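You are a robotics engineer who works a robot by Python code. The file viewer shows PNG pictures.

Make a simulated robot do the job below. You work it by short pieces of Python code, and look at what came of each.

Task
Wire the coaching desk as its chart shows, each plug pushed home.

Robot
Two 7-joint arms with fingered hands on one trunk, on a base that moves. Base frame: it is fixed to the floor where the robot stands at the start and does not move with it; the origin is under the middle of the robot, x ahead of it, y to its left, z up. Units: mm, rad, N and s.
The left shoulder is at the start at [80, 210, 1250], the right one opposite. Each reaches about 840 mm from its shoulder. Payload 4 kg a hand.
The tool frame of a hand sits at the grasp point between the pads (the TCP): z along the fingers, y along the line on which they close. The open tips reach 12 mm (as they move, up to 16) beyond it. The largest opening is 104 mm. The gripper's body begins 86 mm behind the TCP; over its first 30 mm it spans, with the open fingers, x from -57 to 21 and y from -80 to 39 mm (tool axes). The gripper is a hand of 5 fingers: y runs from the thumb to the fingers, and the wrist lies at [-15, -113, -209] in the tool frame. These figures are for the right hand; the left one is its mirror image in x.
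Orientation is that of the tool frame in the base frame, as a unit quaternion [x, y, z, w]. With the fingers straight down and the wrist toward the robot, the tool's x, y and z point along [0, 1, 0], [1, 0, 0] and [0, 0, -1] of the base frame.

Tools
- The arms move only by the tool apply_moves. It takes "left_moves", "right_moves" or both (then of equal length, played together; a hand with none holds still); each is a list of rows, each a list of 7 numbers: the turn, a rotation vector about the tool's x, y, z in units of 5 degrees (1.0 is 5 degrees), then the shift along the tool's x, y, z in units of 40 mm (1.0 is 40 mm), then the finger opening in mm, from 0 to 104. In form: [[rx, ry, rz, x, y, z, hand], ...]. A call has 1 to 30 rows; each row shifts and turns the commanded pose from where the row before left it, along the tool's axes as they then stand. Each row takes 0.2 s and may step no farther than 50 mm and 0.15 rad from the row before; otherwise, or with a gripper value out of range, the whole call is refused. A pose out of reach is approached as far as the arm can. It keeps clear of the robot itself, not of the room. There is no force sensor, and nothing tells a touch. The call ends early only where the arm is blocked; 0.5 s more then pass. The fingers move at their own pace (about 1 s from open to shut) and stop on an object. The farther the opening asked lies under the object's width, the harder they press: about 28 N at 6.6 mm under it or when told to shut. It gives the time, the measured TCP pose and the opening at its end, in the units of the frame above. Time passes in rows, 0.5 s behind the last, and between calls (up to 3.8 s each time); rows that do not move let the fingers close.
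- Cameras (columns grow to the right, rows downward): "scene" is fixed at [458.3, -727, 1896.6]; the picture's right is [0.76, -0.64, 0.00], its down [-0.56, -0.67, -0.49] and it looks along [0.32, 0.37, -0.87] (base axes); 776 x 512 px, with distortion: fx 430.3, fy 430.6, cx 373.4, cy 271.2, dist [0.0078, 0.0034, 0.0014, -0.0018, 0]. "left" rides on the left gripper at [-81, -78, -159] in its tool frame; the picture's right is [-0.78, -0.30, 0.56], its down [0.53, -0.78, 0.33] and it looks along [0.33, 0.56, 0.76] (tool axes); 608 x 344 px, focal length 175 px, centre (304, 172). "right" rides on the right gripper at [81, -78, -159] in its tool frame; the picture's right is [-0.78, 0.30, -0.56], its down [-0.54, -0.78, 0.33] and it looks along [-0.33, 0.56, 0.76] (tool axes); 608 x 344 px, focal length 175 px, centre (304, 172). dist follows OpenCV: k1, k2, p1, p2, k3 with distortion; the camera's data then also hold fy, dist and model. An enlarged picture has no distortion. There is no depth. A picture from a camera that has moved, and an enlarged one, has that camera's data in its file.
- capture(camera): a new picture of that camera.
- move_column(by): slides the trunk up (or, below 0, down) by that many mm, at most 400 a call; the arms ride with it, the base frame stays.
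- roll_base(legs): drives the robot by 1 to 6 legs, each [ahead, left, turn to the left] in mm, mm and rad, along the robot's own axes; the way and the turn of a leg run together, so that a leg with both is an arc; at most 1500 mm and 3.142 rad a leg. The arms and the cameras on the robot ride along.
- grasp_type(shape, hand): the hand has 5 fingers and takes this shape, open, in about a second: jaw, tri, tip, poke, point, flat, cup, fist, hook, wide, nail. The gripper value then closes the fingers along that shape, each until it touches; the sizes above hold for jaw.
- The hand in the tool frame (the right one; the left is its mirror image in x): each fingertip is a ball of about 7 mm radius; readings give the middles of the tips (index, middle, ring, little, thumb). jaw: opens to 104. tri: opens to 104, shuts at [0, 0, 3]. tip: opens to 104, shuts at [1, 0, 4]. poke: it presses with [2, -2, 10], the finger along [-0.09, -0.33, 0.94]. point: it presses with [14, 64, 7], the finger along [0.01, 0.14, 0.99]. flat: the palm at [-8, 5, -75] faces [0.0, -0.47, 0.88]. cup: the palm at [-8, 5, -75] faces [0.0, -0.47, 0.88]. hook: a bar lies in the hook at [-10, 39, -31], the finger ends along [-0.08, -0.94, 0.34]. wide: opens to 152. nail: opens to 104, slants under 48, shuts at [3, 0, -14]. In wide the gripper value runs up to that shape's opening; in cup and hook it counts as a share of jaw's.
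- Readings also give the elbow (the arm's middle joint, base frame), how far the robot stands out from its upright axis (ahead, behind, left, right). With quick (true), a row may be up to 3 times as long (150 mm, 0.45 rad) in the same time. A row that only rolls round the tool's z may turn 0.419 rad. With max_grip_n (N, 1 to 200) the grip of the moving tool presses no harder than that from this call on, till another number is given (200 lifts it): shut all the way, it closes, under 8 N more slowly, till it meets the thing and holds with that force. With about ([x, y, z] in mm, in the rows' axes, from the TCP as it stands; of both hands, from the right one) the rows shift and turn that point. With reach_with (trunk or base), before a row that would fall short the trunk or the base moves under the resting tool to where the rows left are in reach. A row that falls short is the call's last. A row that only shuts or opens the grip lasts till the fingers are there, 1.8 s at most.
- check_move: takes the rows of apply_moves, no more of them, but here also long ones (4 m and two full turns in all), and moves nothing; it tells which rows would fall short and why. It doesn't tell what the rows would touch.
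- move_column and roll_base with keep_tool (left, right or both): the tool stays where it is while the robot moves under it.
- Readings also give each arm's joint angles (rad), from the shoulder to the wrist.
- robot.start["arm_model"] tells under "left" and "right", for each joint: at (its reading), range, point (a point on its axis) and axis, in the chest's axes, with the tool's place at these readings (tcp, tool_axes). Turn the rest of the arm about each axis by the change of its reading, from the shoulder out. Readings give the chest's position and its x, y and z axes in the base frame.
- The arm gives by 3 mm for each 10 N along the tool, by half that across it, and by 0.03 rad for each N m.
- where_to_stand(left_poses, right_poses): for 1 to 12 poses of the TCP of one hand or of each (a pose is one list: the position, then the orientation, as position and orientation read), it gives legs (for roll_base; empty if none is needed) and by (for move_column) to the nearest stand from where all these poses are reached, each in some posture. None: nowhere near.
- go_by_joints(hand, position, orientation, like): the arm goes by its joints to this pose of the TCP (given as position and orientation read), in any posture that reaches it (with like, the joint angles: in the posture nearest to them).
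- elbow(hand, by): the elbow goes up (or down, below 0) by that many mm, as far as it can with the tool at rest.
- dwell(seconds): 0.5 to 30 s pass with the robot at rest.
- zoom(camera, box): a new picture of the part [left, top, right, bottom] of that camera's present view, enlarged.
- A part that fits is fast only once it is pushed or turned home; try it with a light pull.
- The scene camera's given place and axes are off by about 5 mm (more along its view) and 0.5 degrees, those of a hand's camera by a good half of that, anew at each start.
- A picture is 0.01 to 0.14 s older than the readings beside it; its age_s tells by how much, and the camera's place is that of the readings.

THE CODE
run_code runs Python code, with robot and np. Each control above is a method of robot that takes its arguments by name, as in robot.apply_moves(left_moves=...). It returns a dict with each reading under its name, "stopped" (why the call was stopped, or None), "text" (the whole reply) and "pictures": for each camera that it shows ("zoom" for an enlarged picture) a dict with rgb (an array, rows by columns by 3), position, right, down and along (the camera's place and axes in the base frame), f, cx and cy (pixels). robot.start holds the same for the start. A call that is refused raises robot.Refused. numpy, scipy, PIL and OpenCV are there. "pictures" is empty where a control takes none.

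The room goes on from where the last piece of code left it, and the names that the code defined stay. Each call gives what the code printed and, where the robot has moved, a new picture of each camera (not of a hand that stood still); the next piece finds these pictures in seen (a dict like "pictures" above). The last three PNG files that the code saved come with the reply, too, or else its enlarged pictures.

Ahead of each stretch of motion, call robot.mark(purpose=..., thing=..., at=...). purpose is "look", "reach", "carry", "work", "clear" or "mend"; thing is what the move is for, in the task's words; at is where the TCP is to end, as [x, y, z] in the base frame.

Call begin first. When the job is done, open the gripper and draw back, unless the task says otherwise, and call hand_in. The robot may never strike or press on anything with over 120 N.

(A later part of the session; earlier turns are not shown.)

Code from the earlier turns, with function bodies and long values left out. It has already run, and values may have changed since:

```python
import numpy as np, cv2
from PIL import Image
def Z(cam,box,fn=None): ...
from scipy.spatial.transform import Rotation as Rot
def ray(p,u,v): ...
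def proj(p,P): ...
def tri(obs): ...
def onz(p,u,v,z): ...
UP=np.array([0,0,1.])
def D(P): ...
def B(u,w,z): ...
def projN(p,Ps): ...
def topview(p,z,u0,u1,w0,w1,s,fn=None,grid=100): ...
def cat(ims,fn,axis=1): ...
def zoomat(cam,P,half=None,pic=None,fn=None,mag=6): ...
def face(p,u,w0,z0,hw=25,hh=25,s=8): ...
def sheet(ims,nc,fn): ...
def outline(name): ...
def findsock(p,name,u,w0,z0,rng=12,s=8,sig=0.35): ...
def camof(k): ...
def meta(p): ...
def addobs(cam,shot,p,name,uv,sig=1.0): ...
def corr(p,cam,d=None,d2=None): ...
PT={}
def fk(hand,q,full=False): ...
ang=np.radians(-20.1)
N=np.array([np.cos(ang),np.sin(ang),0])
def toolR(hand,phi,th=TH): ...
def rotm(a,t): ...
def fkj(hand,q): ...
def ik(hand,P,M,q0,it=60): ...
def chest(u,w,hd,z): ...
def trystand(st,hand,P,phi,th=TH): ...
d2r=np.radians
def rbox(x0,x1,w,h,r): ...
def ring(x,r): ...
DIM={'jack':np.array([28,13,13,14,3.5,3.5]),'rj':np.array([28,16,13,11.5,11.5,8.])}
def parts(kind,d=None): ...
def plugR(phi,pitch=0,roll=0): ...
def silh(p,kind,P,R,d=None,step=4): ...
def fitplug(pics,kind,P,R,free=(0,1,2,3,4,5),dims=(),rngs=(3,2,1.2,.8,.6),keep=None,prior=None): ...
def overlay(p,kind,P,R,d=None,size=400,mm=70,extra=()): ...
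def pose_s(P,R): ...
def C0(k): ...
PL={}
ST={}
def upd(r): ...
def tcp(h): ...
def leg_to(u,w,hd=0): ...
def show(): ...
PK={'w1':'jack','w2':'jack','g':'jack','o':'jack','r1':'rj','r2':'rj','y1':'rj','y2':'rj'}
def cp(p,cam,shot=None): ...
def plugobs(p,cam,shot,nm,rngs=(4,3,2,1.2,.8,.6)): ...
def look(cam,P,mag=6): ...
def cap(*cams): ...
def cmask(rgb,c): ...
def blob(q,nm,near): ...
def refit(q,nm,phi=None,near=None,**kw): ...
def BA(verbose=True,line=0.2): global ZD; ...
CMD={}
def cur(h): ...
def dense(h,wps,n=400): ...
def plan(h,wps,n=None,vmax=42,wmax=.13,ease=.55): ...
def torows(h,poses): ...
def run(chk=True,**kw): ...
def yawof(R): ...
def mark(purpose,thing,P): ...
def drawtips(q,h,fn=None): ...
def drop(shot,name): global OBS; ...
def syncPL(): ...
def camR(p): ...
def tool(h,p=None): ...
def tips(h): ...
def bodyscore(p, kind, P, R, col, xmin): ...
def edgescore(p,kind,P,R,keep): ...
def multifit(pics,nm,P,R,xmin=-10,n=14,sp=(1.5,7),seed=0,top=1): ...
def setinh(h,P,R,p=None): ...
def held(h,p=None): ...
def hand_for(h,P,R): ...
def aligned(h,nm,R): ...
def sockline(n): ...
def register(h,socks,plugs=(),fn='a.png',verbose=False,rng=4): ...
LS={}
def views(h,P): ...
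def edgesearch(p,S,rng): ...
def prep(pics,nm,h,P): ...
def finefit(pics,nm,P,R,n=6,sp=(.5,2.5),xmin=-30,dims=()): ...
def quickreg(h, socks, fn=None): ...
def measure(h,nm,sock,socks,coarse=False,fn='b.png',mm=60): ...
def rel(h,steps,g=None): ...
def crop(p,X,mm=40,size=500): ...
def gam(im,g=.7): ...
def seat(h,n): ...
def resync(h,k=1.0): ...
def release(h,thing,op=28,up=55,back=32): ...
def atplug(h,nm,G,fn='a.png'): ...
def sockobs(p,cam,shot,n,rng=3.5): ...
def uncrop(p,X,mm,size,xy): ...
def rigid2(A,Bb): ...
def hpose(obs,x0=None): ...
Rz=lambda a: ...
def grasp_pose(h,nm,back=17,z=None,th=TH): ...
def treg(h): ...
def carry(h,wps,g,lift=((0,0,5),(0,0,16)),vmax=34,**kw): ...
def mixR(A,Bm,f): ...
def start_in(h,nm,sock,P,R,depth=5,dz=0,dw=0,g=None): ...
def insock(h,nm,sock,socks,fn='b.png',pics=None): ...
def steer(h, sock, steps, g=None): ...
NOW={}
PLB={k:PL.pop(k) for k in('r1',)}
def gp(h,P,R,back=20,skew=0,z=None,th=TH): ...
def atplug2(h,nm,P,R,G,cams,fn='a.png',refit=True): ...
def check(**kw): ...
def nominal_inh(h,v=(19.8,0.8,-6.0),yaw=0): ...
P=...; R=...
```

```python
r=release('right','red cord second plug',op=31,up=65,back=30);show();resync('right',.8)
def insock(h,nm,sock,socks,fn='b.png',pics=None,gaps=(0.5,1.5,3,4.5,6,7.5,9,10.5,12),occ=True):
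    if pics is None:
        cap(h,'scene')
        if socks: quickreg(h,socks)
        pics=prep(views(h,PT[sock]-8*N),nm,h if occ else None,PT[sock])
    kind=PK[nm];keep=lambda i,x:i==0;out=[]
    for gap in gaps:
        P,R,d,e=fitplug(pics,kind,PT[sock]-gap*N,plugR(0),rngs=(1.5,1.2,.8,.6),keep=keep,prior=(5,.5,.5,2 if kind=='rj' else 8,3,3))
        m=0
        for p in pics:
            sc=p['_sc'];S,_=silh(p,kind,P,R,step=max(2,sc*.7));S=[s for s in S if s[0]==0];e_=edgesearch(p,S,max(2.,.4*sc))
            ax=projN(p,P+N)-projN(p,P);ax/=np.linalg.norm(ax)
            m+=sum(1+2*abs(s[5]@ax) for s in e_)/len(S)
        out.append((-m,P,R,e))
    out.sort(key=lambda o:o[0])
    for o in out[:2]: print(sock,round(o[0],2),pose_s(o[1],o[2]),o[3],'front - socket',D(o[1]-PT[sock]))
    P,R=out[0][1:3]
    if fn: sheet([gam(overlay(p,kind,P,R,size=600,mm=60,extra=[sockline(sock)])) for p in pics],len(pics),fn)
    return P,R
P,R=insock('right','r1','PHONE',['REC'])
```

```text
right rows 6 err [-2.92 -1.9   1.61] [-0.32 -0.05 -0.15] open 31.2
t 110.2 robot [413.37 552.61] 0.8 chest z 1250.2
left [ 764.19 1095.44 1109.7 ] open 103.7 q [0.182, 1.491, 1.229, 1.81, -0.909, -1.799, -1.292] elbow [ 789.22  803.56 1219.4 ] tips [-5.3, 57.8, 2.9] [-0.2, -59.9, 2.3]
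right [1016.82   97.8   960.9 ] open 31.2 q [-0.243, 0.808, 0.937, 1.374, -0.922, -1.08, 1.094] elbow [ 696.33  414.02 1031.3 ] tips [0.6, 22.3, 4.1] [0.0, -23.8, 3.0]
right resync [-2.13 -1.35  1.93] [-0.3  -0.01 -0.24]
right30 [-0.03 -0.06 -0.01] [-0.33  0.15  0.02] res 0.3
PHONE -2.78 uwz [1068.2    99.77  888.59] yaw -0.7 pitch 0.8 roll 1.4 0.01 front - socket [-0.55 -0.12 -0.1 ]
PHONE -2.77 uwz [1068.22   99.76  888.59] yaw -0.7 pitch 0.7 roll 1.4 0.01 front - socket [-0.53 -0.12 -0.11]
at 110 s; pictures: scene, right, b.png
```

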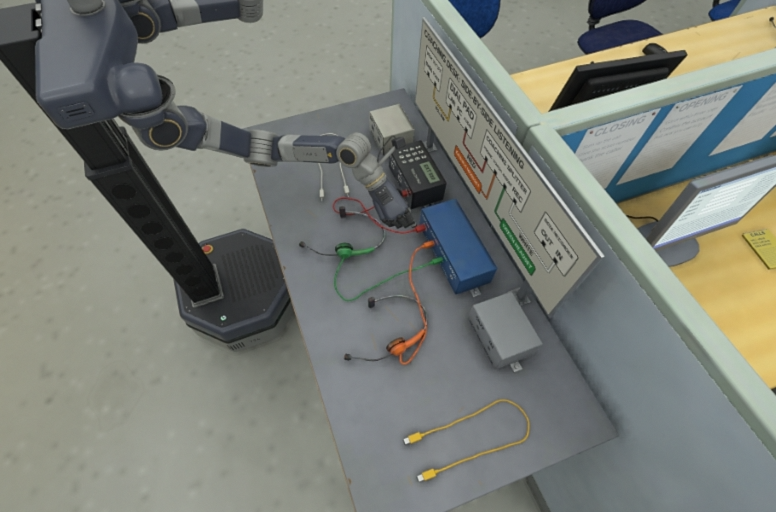

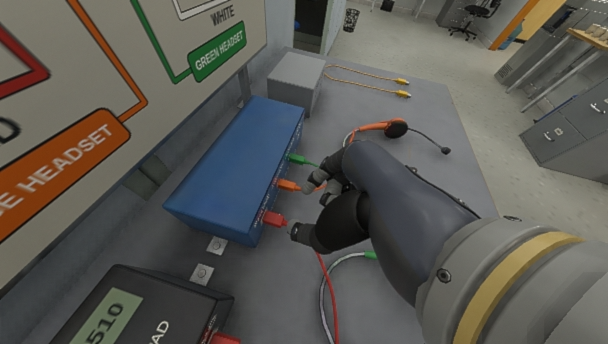

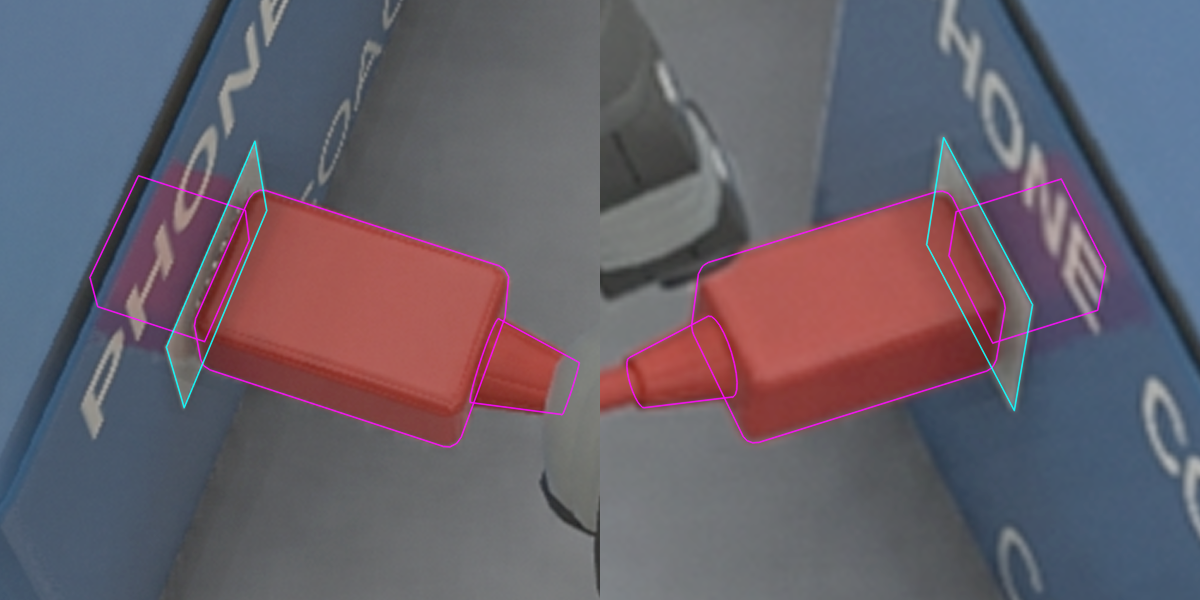

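```python
for st in [(460,-90,0,1250),(470,-130,0,1250),(470,-60,d2r(-10),1250)]:
    print(st)
    for nm,h,P,ph in [('w1 pick','left',B(909,340,861),-99),('w1 pre','left',B(909,345,950),-99),('mid','left',B(1000,150,1020),-60),('REC','left',B(1052,-74,895),0),('w2 pick','left',B(850,370,861),-150),('w2 pick','left',B(850,390,861),-180)]:
        print(' ',nm,*trystand(st,h,P,d2r(ph)))
st=(460,-90,0,1250)
for P,ph in [((480,-400,1000),60),((450,-430,1000),45),((450,-430,980),90),((420,-450,1000),20)]:
    print(P,ph,*trystand(st,'right',B(460+P[0],-90+P[1],P[2]),d2r(ph)))
cap('right','scene')
pr=cp(look('right',B(890,290,890),4),'right',LS['right']);Image.fromarray(pr['rgb']).save('a.png')
```

```text
(460, -90, 0, 1250)
  w1 pick [ 0.89  0.6   0.02  1.05  0.8  -1.68 -0.8 ] 0.0 [632.58 239.18 990.92]
  w1 pre [ 1.12  0.72 -0.36  1.21  1.06 -1.74 -0.53] 0.0 [ 610.96  288.74 1011.95]
  mid [-0.03  0.47  0.32  1.88  0.13 -1.57  0.43] 0.0 [655.28 111.4  974.19]
  REC [-0.88  0.86  0.54  0.81 -1.21 -1.52  2.25] 0.0 [ 667.09  -52.42 1042.37]
  w2 pick [ 0.92  1.02 -0.4   0.36  0.89 -1.97 -1.6 ] 0.0 [ 679.22  322.41 1078.51]
  w2 pick [ 0.69  1.37 -0.2   0.03  0.39 -1.87 -2.16] 118.9 [ 756.88  309.35 1170.7 ]
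(470, -130, 0, 1250)
  w1 pick [ 0.96  0.69  0.03  0.9   0.78 -1.7  -0.89] 0.0 [ 649.44  224.67 1006.91]
  w1 pre [ 1.16  0.8  -0.34  1.07  1.08 -1.76 -0.63] 0.0 [ 622.51  268.93 1028.05]
  mid [ 0.13  0.47  0.29  1.88  0.22 -1.6   0.35] 0.0 [665.88  90.33 974.43]
  REC [-0.9   0.76  0.59  1.01 -1.19 -1.51  2.14] 0.0 [ 658.56  -77.84 1020.96]
  w2 pick [ 0.91  1.27 -0.02  0.03  0.45 -1.83 -1.81] 57.8 [ 719.32  302.41 1142.94]
  w2 pick [ 0.76  1.51 -0.09  0.03  0.23 -1.81 -2.22] 202.4 [ 761.    287.96 1211.25]
(470, -60, np.float64(-0.17453292519943295), 1250)
  w1 pick [ 1.08  0.47  0.1   1.24  0.77 -1.79 -0.82] 0.0 [656.64 225.92 973.6 ]
  w1 pre [ 1.34  0.59 -0.29  1.39  1.02 -1.86 -0.54] 0.0 [637.15 276.39 990.81]
  mid [ 0.08  0.35  0.37  2.06  0.14 -1.63  0.46] 0.0 [666.73 119.4  962.12]
  REC [-0.9   0.8   0.7   0.98 -1.29 -1.56  2.23] 0.0 [ 668.92  -51.56 1030.77]
  w2 pick [ 1.4   0.93 -0.98  0.73  1.37 -1.94 -1.43] 0.0 [ 646.16  360.78 1062.7 ]
  w2 pick [ 1.17  1.11 -1.27  0.45  1.44 -2.01 -1.91] 3.0 [ 710.09  368.11 1110.68]
(480, -400, 1000) 60 [ 0.92  0.47 -0.19  1.77  0.62 -1.57  0.2 ] 0.0 [ 606.24 -395.51  974.49]
(450, -430, 1000) 45 [ 0.84  0.37 -0.03  1.9   0.44 -1.57  0.31] 0.0 [ 597.58 -367.13  964.15]
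(450, -430, 980) 90 [ 1.23  0.71 -0.49  1.38  1.11 -1.67 -0.3 ] 0.0 [ 588.77 -473.4  1011.33]
(420, -450, 1000) 20 [ 0.62  0.25  0.12  2.07  0.05 -1.52  0.67] 0.0 [ 583.22 -329.22  955.05]
at 110 s; pictures: a.png
```

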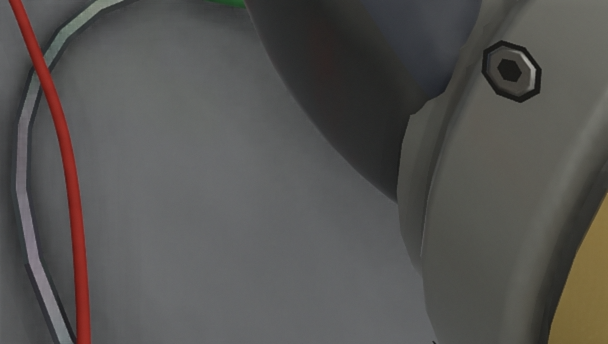

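```python
Gw,Mw=gp('left',*PL['w1'],18)
mark('reach','white cord plug',Gw)
r=upd(robot.grasp_type(shape='tip',hand='left'));print(ST['left_fingertips'])
CMD.pop('left');resync('left')
def robot_uw():
    x,y,th=ST['robot x, y, heading'];return B(*D([x,y,0])[:2],0),np.degrees(th-ang)
def for_stand(P,M,u,w):
    c,hd=robot_uw();return c+Rz(hd)@(P-B(u,w,0)),Rz(hd)@M
Tl,Ml=for_stand(Gw+B(0,5,115),Mw,465,-80)
Tr,Mr=for_stand(B(465+470,-80-420,1010),toolR('right',d2r(70)),465,-80)
pl=plan('left',[(Tl,Ml,30)],n=12);pr_=plan('right',[(Tr,Mr,31)],n=12)
if check(left=pl,right=pr_):
    r=run(left=pl,right=pr_)
    if not r.get('stopped'):
        r=upd(robot.roll_base(legs=[leg_to(465,-80)]));CMD.clear();show()
```

```text
[[-1.0, 58.1, 2.6], [9.6, -3.7, -45.4], [25.3, -6.2, -53.0], [37.2, -9.1, -57.4], [-0.2, -59.9, 2.3]]
check 12 rows: every row is in reach
left rows 12 err [ 0.51 -2.27 -0.85] [-0.41 -0.22 -0.31] open 28.6
right rows 12 err [ 1.23  0.75 -1.3 ] [0.11 0.26 0.02] open 31.2
t 117.9 robot [470.08 -83.65] 0.8 chest z 1249.3
left [909.3  344.47 975.8 ] open 29.4 q [0.278, 1.522, 1.873, 1.311, -1.025, -1.852, -1.583] elbow [ 836.72  190.13 1240.4 ] tips [-0.1, 22.2, 4.4] [-0.6, -22.8, 3.3]
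right [ 947.94 -501.37 1008.8 ] open 31.2 q [0.227, 0.77, 0.923, 1.656, 0.194, -1.925, -0.442] elbow [ 752.44 -322.46 1026.4 ] tips [0.6, 22.3, 4.1] [0.0, -23.8, 3.0]
at 118 s; pictures: scene, right, left
```

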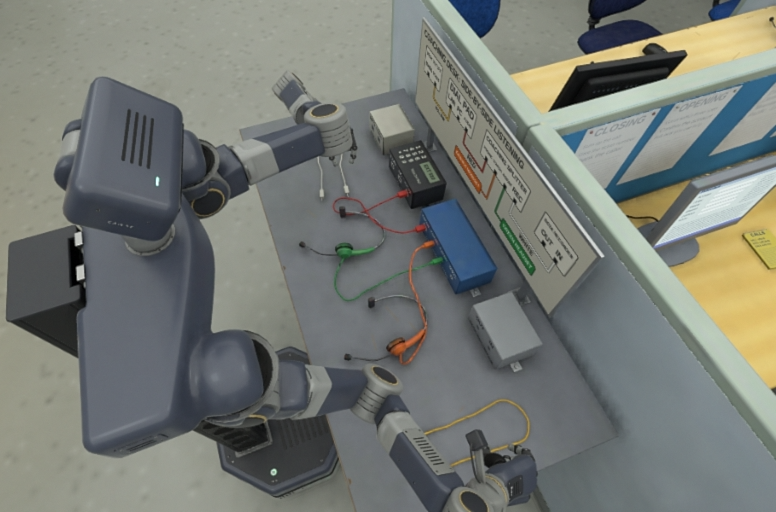

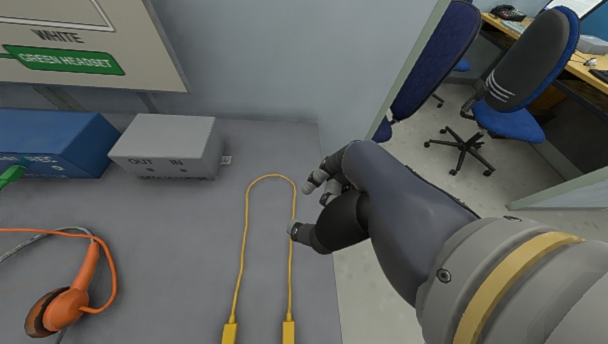

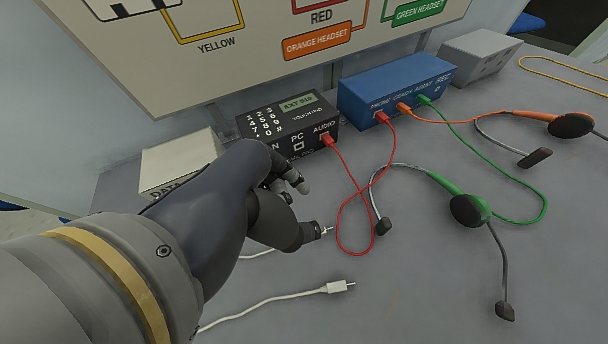

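```python
cap('left','right','scene')
for nm in('w1','w2'):
    q=cp(look('scene',PL[nm][0]),'scene');P,R,d,e=fitplug([q],'jack',*PL[nm],free=(0,1,5),rngs=(3,2,1.2,.8,.6));print(nm,pose_s(P,R),'moved',D(P-PL[nm][0]))
    NOW[nm]=(P,R)
register('left',['PC','REC','OUT','IN'],['w2','y1'] if False else [],fn='a.png')
q=cp(look('left',NOW['w2'][0]),'left',LS['left']);P,R,d,e=fitplug([q],'jack',*NOW['w2'],free=(0,1,5),rngs=(3,2,1.2,.8,.6));print('w2 from left',pose_s(P,R))
Image.fromarray(overlay(q,'jack',P,R)).save('b.png')
resync('left');resync('right')
G,M=gp('left',*NOW['w1'],18)
nominal_inh('left',(19.8,-.8,-6));T,MT=hand_for('left',PT['REC']-23*N,plugR(0))
ps=plan('left',[(G,M,26),(B(930,335,960),M,4),(B(990,200,1010),mixR(M,MT,.2),4),(B(1005,20,985),mixR(M,MT,.6),4),(T+B(-10,8,45),MT,4),(T,MT,4)],n=30)
check(left=ps)
```

```text
w1 uwz [907.02 322.91 854.93] yaw -99.0 pitch -0.0 roll 0.0 moved [0.18 0.25 0.  ]
w2 uwz [828.   335.36 854.91] yaw -105.5 pitch -0.0 roll 0.0 moved [0.36 0.1  0.  ]
cost 25.8 line [1068.23    1.53  889.91  850.  ] [0.49 0.83 0.94 0.97]
big []
left31 [ 0.01 -0.02  0.04] [-0.71  0.16 -0.25]
w2 from left uwz [826.67 334.31 854.91] yaw -106.9 pitch -0.0 roll 0.0
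check 30 rows: every row is in reach
at 118 s; pictures: scene, a.png, b.png
```

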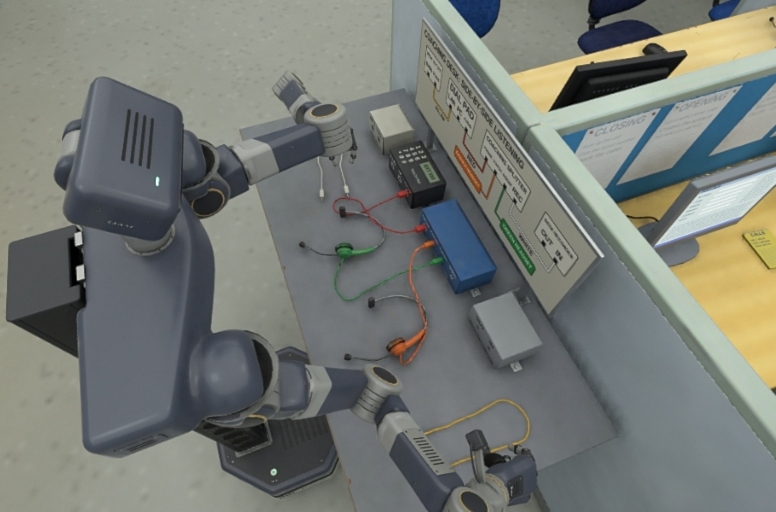

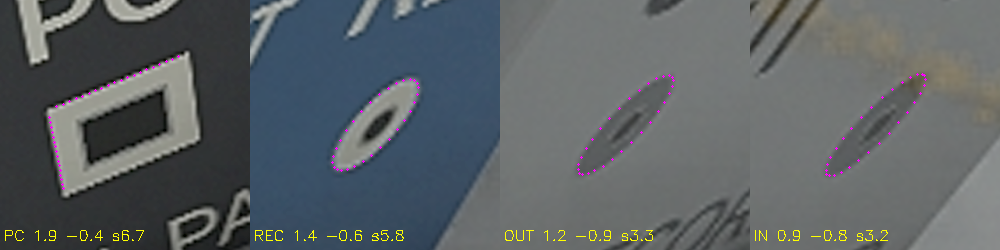

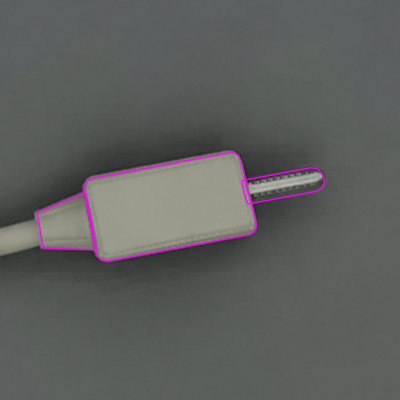

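```python
plugobs(look('left',PL['w2'][0]+PL['w2'][1]@[-8,0,0]),'left',LS['left'],'w2',rngs=(2.5,2,1.2,.8,.6))
register('right',['REC','OUT','IN'],[],fn='b.png')
G,M=gp('left',*PL['w1'],18);print(pose_s(*PL['w1']))
mark('reach','white cord plug',G)
ps=plan('left',[(G+B(0,1,35),M,28),(G+2*UP,M,26)],n=6)
r=run(left=ps);show()
P2,R2=atplug2('left','w1',*PL['w1'],G,['left','scene'])
```

```text
cost 28.3 line [1067.96    1.81  890.43  850.55] [0.41 0.77 0.87 0.9 ]
big []
right32 [ 0.04 -0.01  0.01] [ 0.11 -0.21 -0.03]
uwz [906.38 322.54 856.69] yaw -98.9 pitch -0.0 roll 0.0
left rows 6 err [-0.82 -2.05  0.45] [-0.05 -0.1  -0.16] open 26.1
t 119.5 robot [470.11 -83.74] 0.8 chest z 1248.0
left [908.63 340.18 863.6 ] open 26.1 q [0.342, 1.295, 1.974, 1.117, -0.902, -1.681, -1.646] elbow [ 827.43  207.07 1173.7 ] tips [0.2, 19.8, 4.1] [-0.3, -21.3, 2.9]
right [ 947.97 -502.63 1007.4 ] open 31.2 q [0.227, 0.771, 0.923, 1.656, 0.194, -1.925, -0.442] elbow [ 752.44 -322.46 1026.4 ] tips [0.6, 22.3, 4.1] [0.0, -23.8, 3.0]
cam [-0.48 -0.51  3.52] tcp [-0.82 -2.05  2.45]
seen from hand uwz [906.34 322.93 856.69] yaw -98.1 pitch -0.0 roll 0.0 0.11 shift [-0.04  0.39  0.  ]
at 120 s; pictures: scene, left, b.png, a.png
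```

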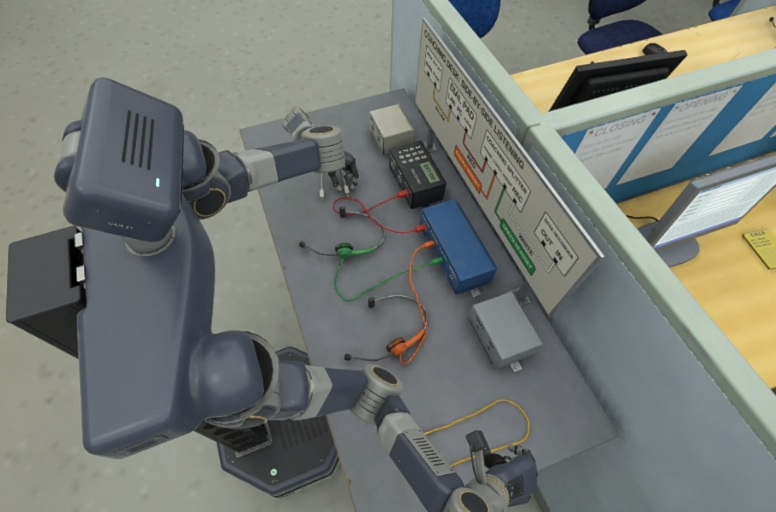

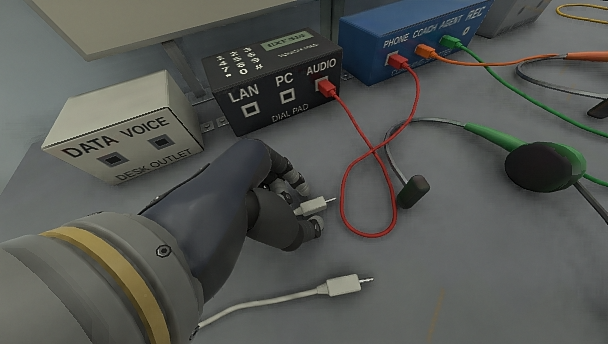

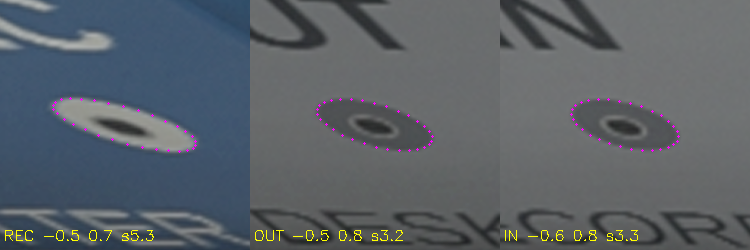

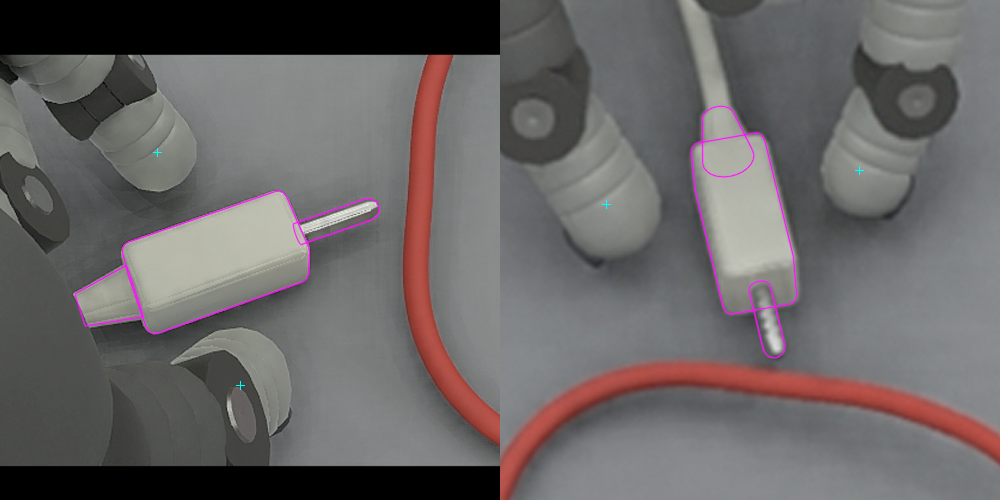

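```python
register('left',['DATA','VOICE','LAN','PC','REC'],['w1','w2'],fn='b.png',verbose=True)
G,M=gp('left',*PL['w1'],18);e=D(treg('left')[0]-G);print(e)
P0,M=CMD['left'];c=B(-e[0],-e[1],-min(e[2],3.6))
r=run(left=[(P0+.7*c,M,20),(P0+c,M,12),(P0+c,M,4)])
PLB['w1']=PL.pop('w1')
cap('left','scene');print(D(tool('left')[0]-G));show()
pics=prep([cp(look(c_,G),c_) for c_ in('left','scene')],'w1','left',G)
P,R,d,e=fitplug(pics,'jack',*PLB['w1'],rngs=(3,2,1.5,1.2,.8,.6));print(pose_s(P,R),e);setinh('left',P,R)
sheet([overlay(p,'jack',P,R,size=600,mm=70) for p in pics],2,'a.png')
```

```text
cost 29.5 line [1068.      1.8   890.32  850.45] [0.4  0.76 0.78 0.81]
scene [ 0.39 -0.15  0.58] [ 4.85 -0.75 -1.88] sd [0.06 0.09 0.06] [1.81 1.43 1.18]
left [-0.11  0.25 -0.15] [-3.37 -0.12  1.41] sd [0.07 0.06 0.05] [0.61 0.66 0.71]
right [-0.33 -0.13  0.11] [-0.53 -1.37  2.24] sd [0.05 0.05 0.05] [0.42 0.5  0.72]
left1 [ 0.06  0.02 -0.03] [ 0.03 -0.39 -0.22]
left11 [-0.14  0.02  0.02] [ 0.33  0.35 -0.04]
left31 [0.03 0.   0.07] [-1.02  0.21 -0.23]
left33 [-0.    0.01 -0.01] [ 0.14 -0.1   0.44]
right0 [ 0.05 -0.03 -0.04] [-0.18 -0.14 -0.06]
right1 [-0.1  -0.01 -0.02] [-0.06  0.62  0.28]
right10 [ 0.    0.04 -0.06] [ 0.63  0.51 -0.14]
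right12 [-0.03 -0.03  0.04] [-0.22 -0.18  0.41]
right2 [ 0.01 -0.01  0.01] [-0.02 -1.19  0.17]
right3 [-0.04  0.03  0.09] [-0.04  0.35 -0.23]
right32 [ 0.04 -0.    0.02] [ 0.12 -0.23 -0.03]
right6 [-0.   -0.02 -0.  ] [-0.17 -0.07 -0.28]
AGENT [1067.97  -16.25  890.31] [0.41 0.36 0.79]
AUDIO [1068.41  234.91  890.34] [0.44 0.42 0.79]
COACH [1068.07   41.79  890.3 ] [0.41 0.37 0.78]
DATA [1068.94  532.01  890.32] [0.56 0.55 0.79]
IN [1067.47 -286.57  890.31] [0.45 0.4  0.79]
LAN [1068.65  350.98  890.34] [0.47 0.48 0.78]
OUT [1067.57 -228.44  890.31] [0.44 0.38 0.78]
PC [1068.54  292.92  890.34] [0.45 0.45 0.78]
PHONE [1068.18   99.96  890.3 ] [0.41 0.37 0.78]
REC [1067.89  -74.33  890.3 ] [0.41 0.38 0.79]
VOICE [1068.85  474.11  890.31] [0.53 0.52 0.79]
g [940.11  -5.76 856.49] [0.4  0.36 0.81]
o [ 967.92 -321.    856.51] [0.46 0.44 0.82]
r1 [931.17 655.47 855.99] [0.62 0.63 0.88]
r2 [969.91 579.77 856.32] [0.58 0.58 0.84]
w1 [908.54 336.45 856.59] [0.46 0.46 0.8 ]
w2 [831.39 348.46 856.62] [0.47 0.46 0.81]
y1 [ 822.1  -409.26  856.5 ] [0.52 0.48 0.83]
y2 [ 821.12 -489.23  856.5 ] [0.56 0.53 0.84]
big []
left33 [-0.    0.01 -0.01] [ 0.14 -0.1   0.44]
[-0.26 -0.88  3.19]
left rows 3 err [0.33 0.78 1.04] [-0.05 -0.1  -0.16] open 14.7
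[ 0.57  0.71 -0.02]
t 121.7 robot [470.11 -83.74] 0.8 chest z 1248.0
left [910.05 343.89 861.  ] open 14.7 q [0.351, 1.288, 1.972, 1.1, -0.899, -1.676, -1.642] elbow [ 828.96  211.03 1172.8 ] tips [-0.8, 10.1, 2.8] [-1.0, -11.3, 2.4]
right [ 947.79 -503.02 1007.3 ] open 31.2 q [0.227, 0.771, 0.923, 1.656, 0.194, -1.925, -0.442] elbow [ 752.44 -322.46 1026.4 ] tips [0.6, 22.3, 4.1] [0.0, -23.8, 3.0]
uwz [906.74 323.5  856.7 ] yaw -99.6 pitch -0.7 roll -0.6 0.14
in hand [19.81 -0.19 -4.41] yaw -0.6 pitch -0.7 roll -0.8
at 122 s; pictures: scene, left, b.png, a.png
```

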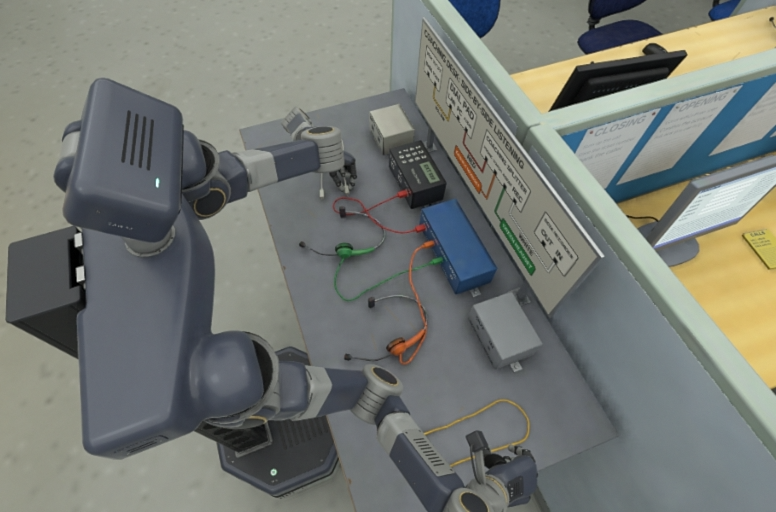

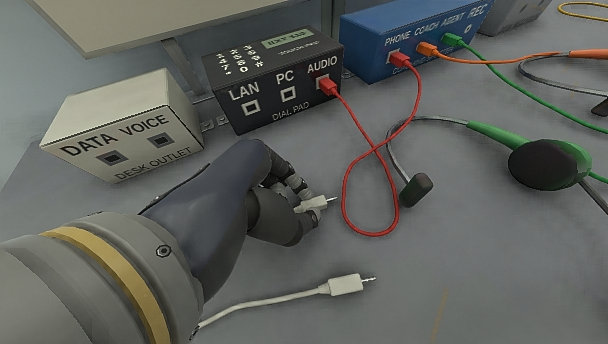

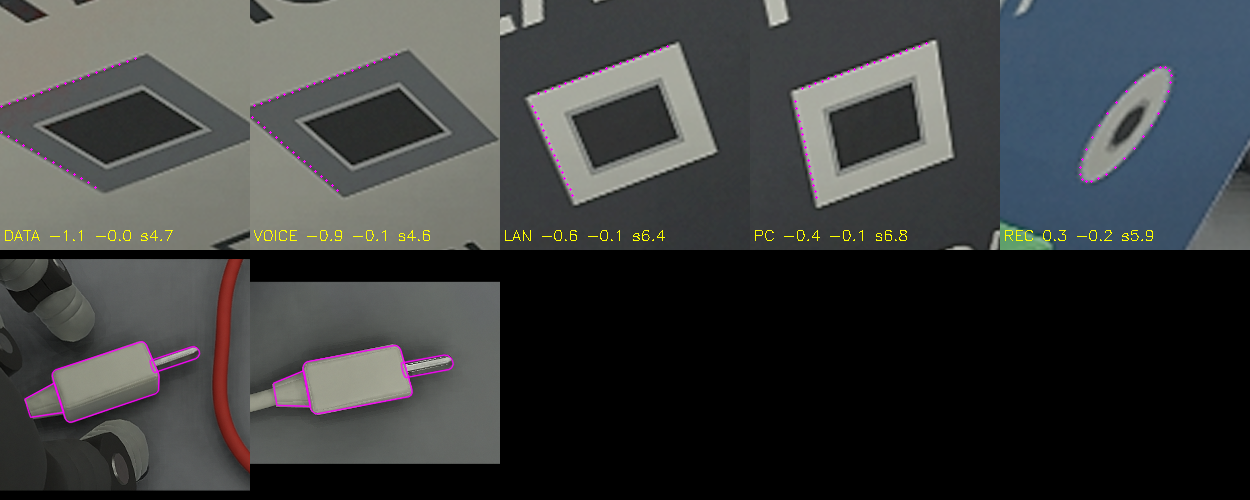

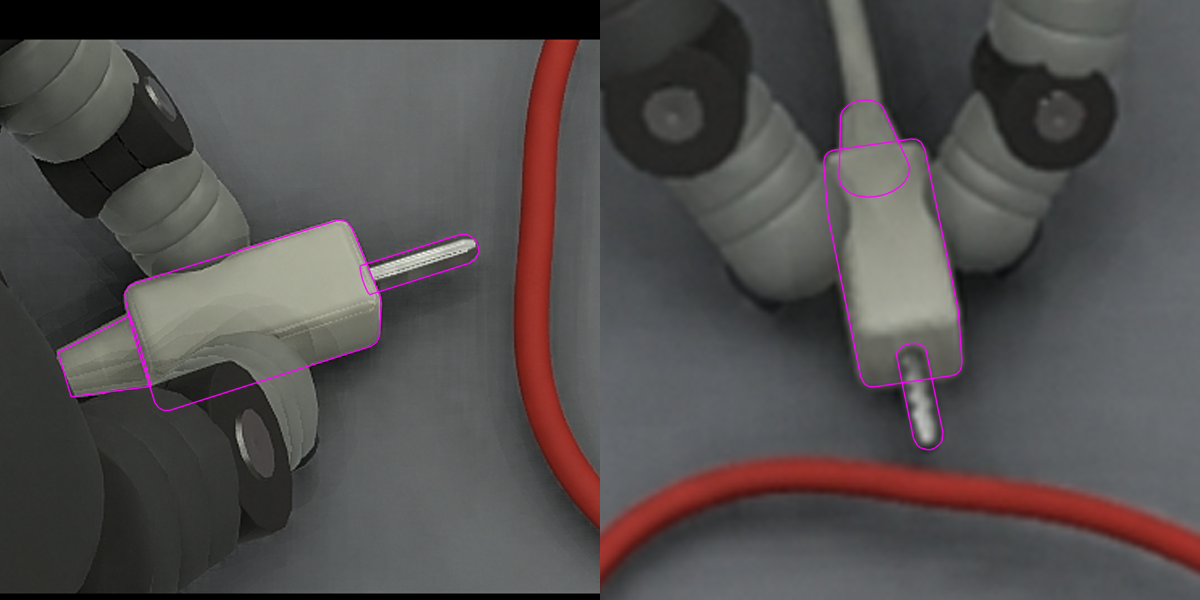

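```python
nominal_inh('left',(19.8,-.3,-5.2));resync('left',.5)
T,MT=hand_for('left',PT['REC']-23*N,plugR(0));P0,M=CMD['left']
ps=carry('left',[(B(935,340,960),M,4),(B(990,200,1020),mixR(M,MT,.2),4),(B(1005,20,995),mixR(M,MT,.6),4),(T+B(-10,8,45),MT,4),(T,MT,4)],4,lift=((0,1,5),(0,4,17)),vmax=32)
mark('carry','white cord plug',T)
if check(left=ps):
    r=run(left=ps);show()
    cap('left','right','scene')
    topview(cp(look('scene',B(900,200,855),2),'scene'),860,660,1100,-150,600,1.7,'c.png',grid=50)
```

```text
left resync [0.32 0.26 1.12] [ 0.   -0.17 -0.14]
check 26 rows: every row is in reach
left rows 26 err [ 0.31  0.86 -1.7 ] [ 0.18  0.12 -0.24] open 13.4
t 130.1 robot [470.11 -83.74] 0.8 chest z 1249.1
left [1025.4   -73.17  893.8 ] open 13.4 q [-0.852, 0.709, 0.241, 1.011, -0.97, -1.693, 2.265] elbow [ 665.18  -15.02 1010.8 ] tips [-0.8, 10.1, 2.8] [-1.3, -10.1, 2.5]
right [ 947.64 -503.18 1007.2 ] open 31.2 q [0.225, 0.768, 0.925, 1.656, 0.194, -1.923, -0.442] elbow [ 750.86 -323.67 1024.1 ] tips [0.6, 22.3, 4.1] [0.0, -23.8, 3.0]
at 130 s; pictures: scene, left, c.png
```

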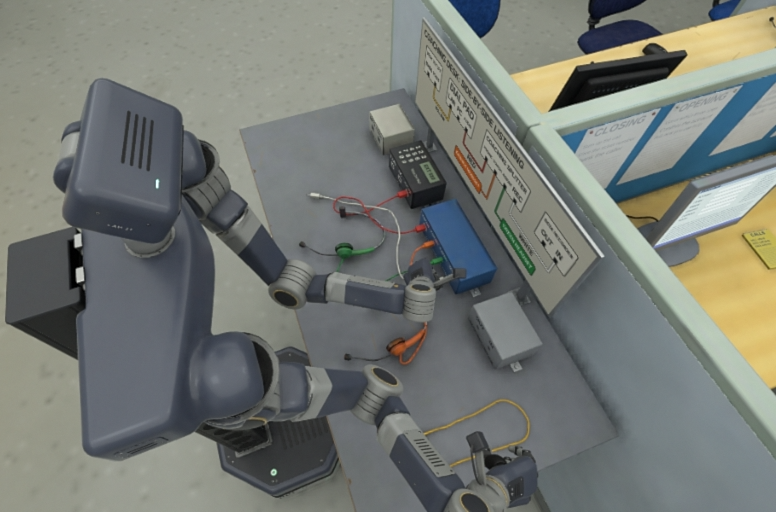

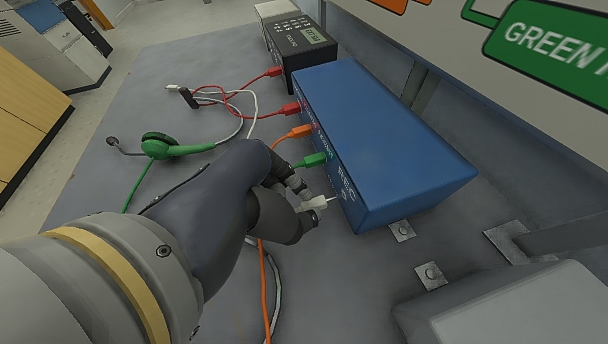

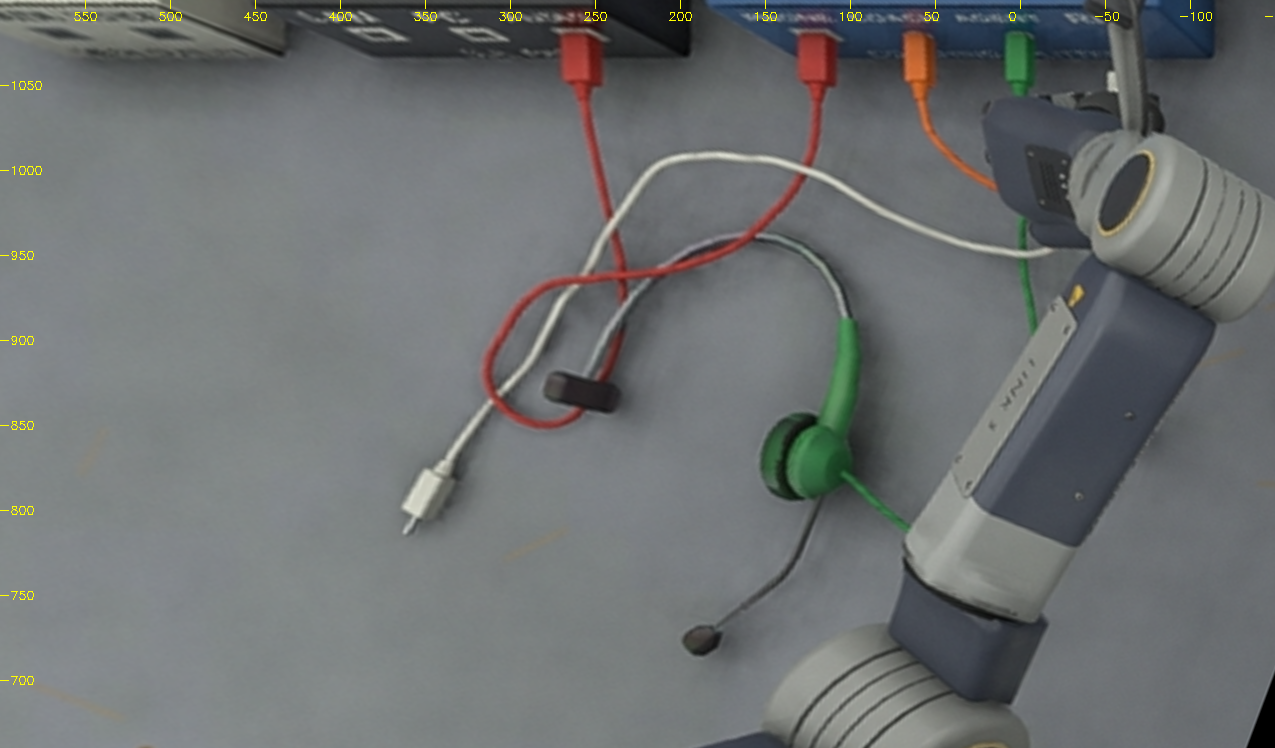

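```python
P,R,pics=measure('left','w1','REC',['REC'],coarse=True,mm=80)
q=cp(look('right',PT['REC']-15*N),'right',LS['right']);Image.fromarray(overlay(q,'jack',P,R,size=600,mm=80,extra=[sockline('REC'),[PT['REC']]])).save('a.png')
```

```text
left34 [-0.04  0.04  0.  ] [ 0.36  0.37 -0.13] res 0.2
4.47 uwz [1045.72  -73.79  891.73] yaw 6.8 pitch 4.1 roll -0.2 0.25
4.47 uwz [1045.72  -73.67  891.48] yaw 7.2 pitch 3.2 roll -0.2 0.23
4.5 uwz [1046.22  -74.19  890.17] yaw -3.2 pitch 1.2 roll -42.3 0.17
5.08 uwz [1046.51  -72.76  889.42] yaw 8.5 pitch 2.2 roll -13.3 0.31 tip [1060.35  -70.69  889.96] 
5.12 uwz [1047.17  -72.24  888.4 ] yaw 6.8 pitch 6.2 roll -18.5 0.27 tip [1060.99  -70.59  889.92] 
5.13 uwz [1046.56  -72.69  889.42] yaw 8.8 pitch 2.2 roll -13.5 0.27 tip [1060.39  -70.55  889.95] 
5.14 uwz [1046.53  -72.78  889.48] yaw 8.8 pitch 1.8 roll -13.9 0.29 tip [1060.36  -70.64  889.92] 
in hand [20.43  0.57 -4.76] yaw 8.7 pitch 2.5 roll -13.3
tip - socket [-7.54  3.65 -0.34] front - socket [-21.37   1.57  -0.88]
at 130 s; pictures: b.png, a.png
```

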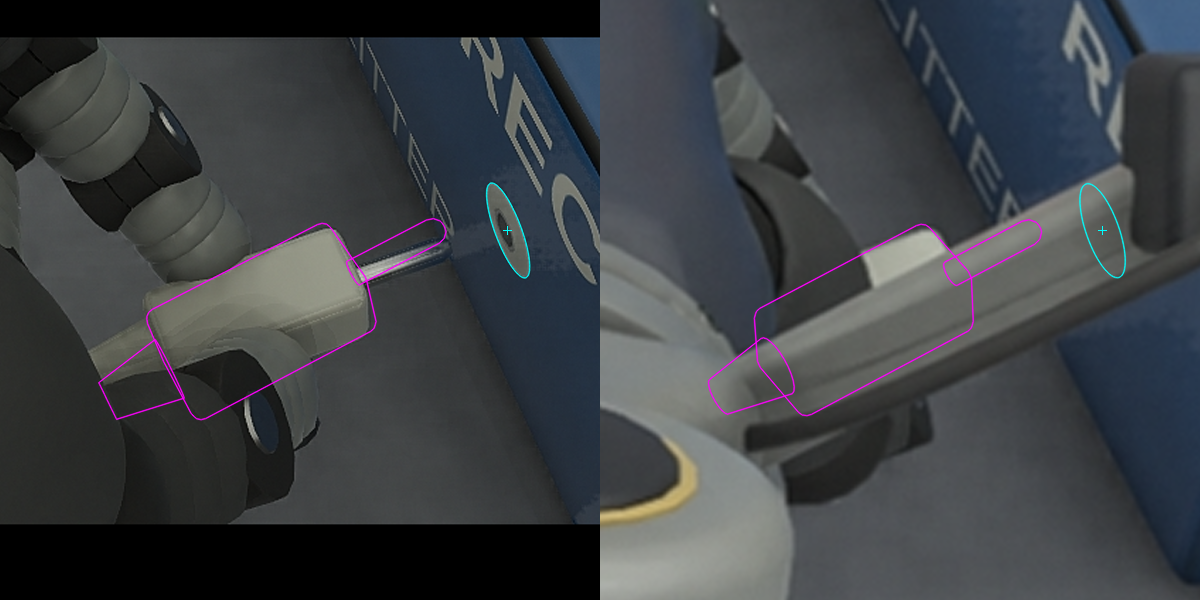

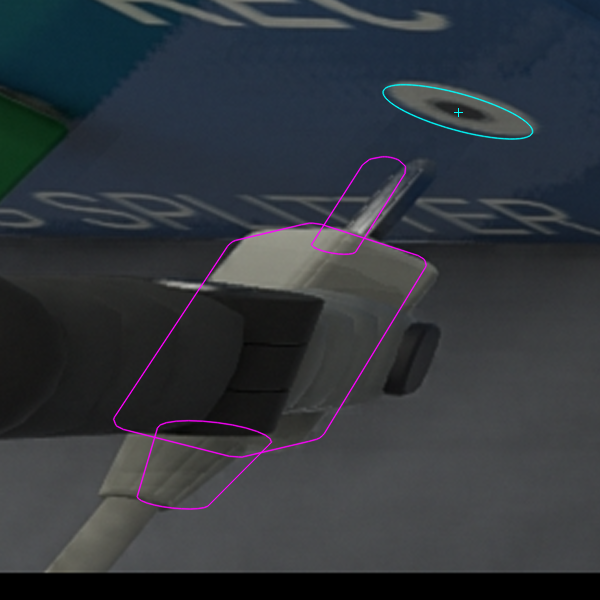

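```python
quickreg('right',['REC','OUT','IN'])
def finefit(pics,nm,P,R,n=6,sp=(.5,2.5),xmin=-30,dims=(),prior=None):
    rg=np.random.default_rng(1);out=[];kind=PK[nm]
    for k in range(n):
        R0=R@Rot.from_rotvec(d2r(sp[1])*rg.normal(size=3)*(k>0)).as_matrix();P0=P+sp[0]*rg.normal(size=3)*(k>0)
        P1,R1,d,e=fitplug(pics,kind,P0,R0,rngs=(1.8,1.2,.8,.6,.6),keep=lambda i,x:x[0]>xmin,dims=dims,prior=prior)
        s=(0 if nm[0]=='w' else sum(bodyscore(p,kind,P1,R1,nm[0],-7) for p in pics)*.02)+sum(1-edgescore(p,kind,P1,R1,lambda i,x:x[0]>xmin) for p in pics)
        out.append((s,P1,R1,e,d))
    out.sort(key=lambda o:o[0])
    for o in out[:4]: print(round(o[0],2),pose_s(o[1],o[2]),o[3],'tip',D(o[1]+o[2][:,0]*DIM[kind][3]))
    return out[0][1],out[0][2]
nominal_inh('left',(19.8,-.3,-5.2));P,R=held('left')
pics=[cp(look(c,P+2*N),c,LS[c]) for c in('left','right')]
prep(pics,'w1','left',P)
P,R=finefit(pics,'w1',P,R,n=8,sp=(.8,2),prior=(5,5,5,4,8,8));setinh('left',P,R)
print('tip - socket',D(P+R[:,0]*14-PT['REC']))
sheet([gam(overlay(p,'jack',P,R,size=600,mm=65,extra=[sockline('REC'),[PT['REC']]])) for p in pics],2,'b.png')
```

```text
right35 [ 0.   -0.04  0.  ] [ 0.27  0.   -0.13] res 0.5
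0.72 uwz [1046.51  -73.27  888.26] yaw 1.1 pitch -0.3 roll -2.7 0.09 tip [1060.5   -72.99  888.19]
0.72 uwz [1046.51  -73.27  888.28] yaw 1.1 pitch -0.2 roll -2.8 0.09 tip [1060.51  -73.01  888.23]
0.72 uwz [1046.51  -73.27  888.27] yaw 1.1 pitch -0.2 roll -2.6 0.09 tip [1060.51  -73.    888.21]
0.72 uwz [1046.51  -73.27  888.26] yaw 1.1 pitch -0.3 roll -2.7 0.09 tip [1060.5   -72.99  888.2 ]
in hand [20.42  0.06 -5.92] yaw 1.3 pitch -0.0 roll -2.7
tip - socket [-7.38  1.34 -2.11]
at 130 s; pictures: b.png
```

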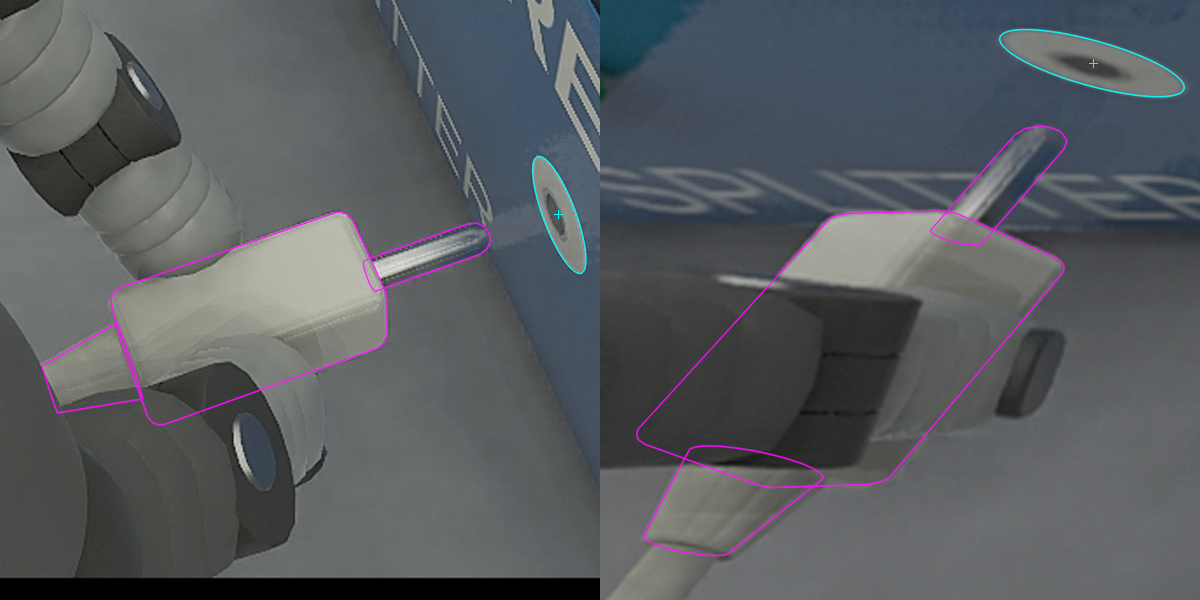

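```python
ps=start_in('left','w1','REC',P,R,depth=5.5,dz=-.3)
mark('work','white cord plug',ps[-1][0]+9*N)
r=run(left=ps)
def insock2(h,nm,sock,regs,fn='b.png',occ=True,**kw):
    # regs: {camera: sockets to register it on}
    cap(*regs)
    for c,s in regs.items():
        if c!='scene':
            if s: quickreg(c,s)
    pics=prep([cp(look(c,PT[sock]-8*N),c,LS.get(c) if regs[c] else None) for c in regs],nm,h if occ else None,PT[sock])
    return insock(h,nm,sock,[],fn=fn,pics=pics,**kw)
P,R=insock2('left','w1','REC',{'left':['REC'],'right':['OUT','IN']});setinh('left',P,R);show()
```

```text
left rows 6 err [-0.62  0.11 -1.53] [0.17 0.23 0.15] open 13.7
left36 [ 0.05  0.04 -0.01] [ 0.39 -0.55  0.01] res 0.3
right37 [ 0.   -0.02  0.  ] [-0.03 -0.03 -0.07] res 0.2
REC -1.9 uwz [1056.84  -73.45  890.54] yaw -0.9 pitch -0.9 roll -1.4 0.11 front - socket [-11.05   0.89   0.24]
REC -1.9 uwz [1056.83  -73.46  890.56] yaw -0.9 pitch -0.9 roll -1.3 0.1 front - socket [-11.06   0.87   0.26]
in hand [19.98  0.78 -6.44] yaw 0.2 pitch -0.8 roll -1.4
t 131.6 robot [470.08 -83.65] 0.8 chest z 1249.1
left [1037.3   -74.56  895.6 ] open 13.7 q [-0.831, 0.733, 0.237, 0.981, -0.972, -1.667, 2.251] elbow [ 673.91  -14.17 1012.1 ] tips [-0.8, 10.1, 2.8] [-0.8, -10.7, 1.6]
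right [ 947.29 -503.1  1007.4 ] open 31.2 q [0.225, 0.768, 0.925, 1.656, 0.194, -1.923, -0.442] elbow [ 750.7  -325.54 1025.2 ] tips [0.6, 22.3, 4.1] [0.0, -23.8, 3.0]
at 132 s; pictures: scene, left, b.png
```

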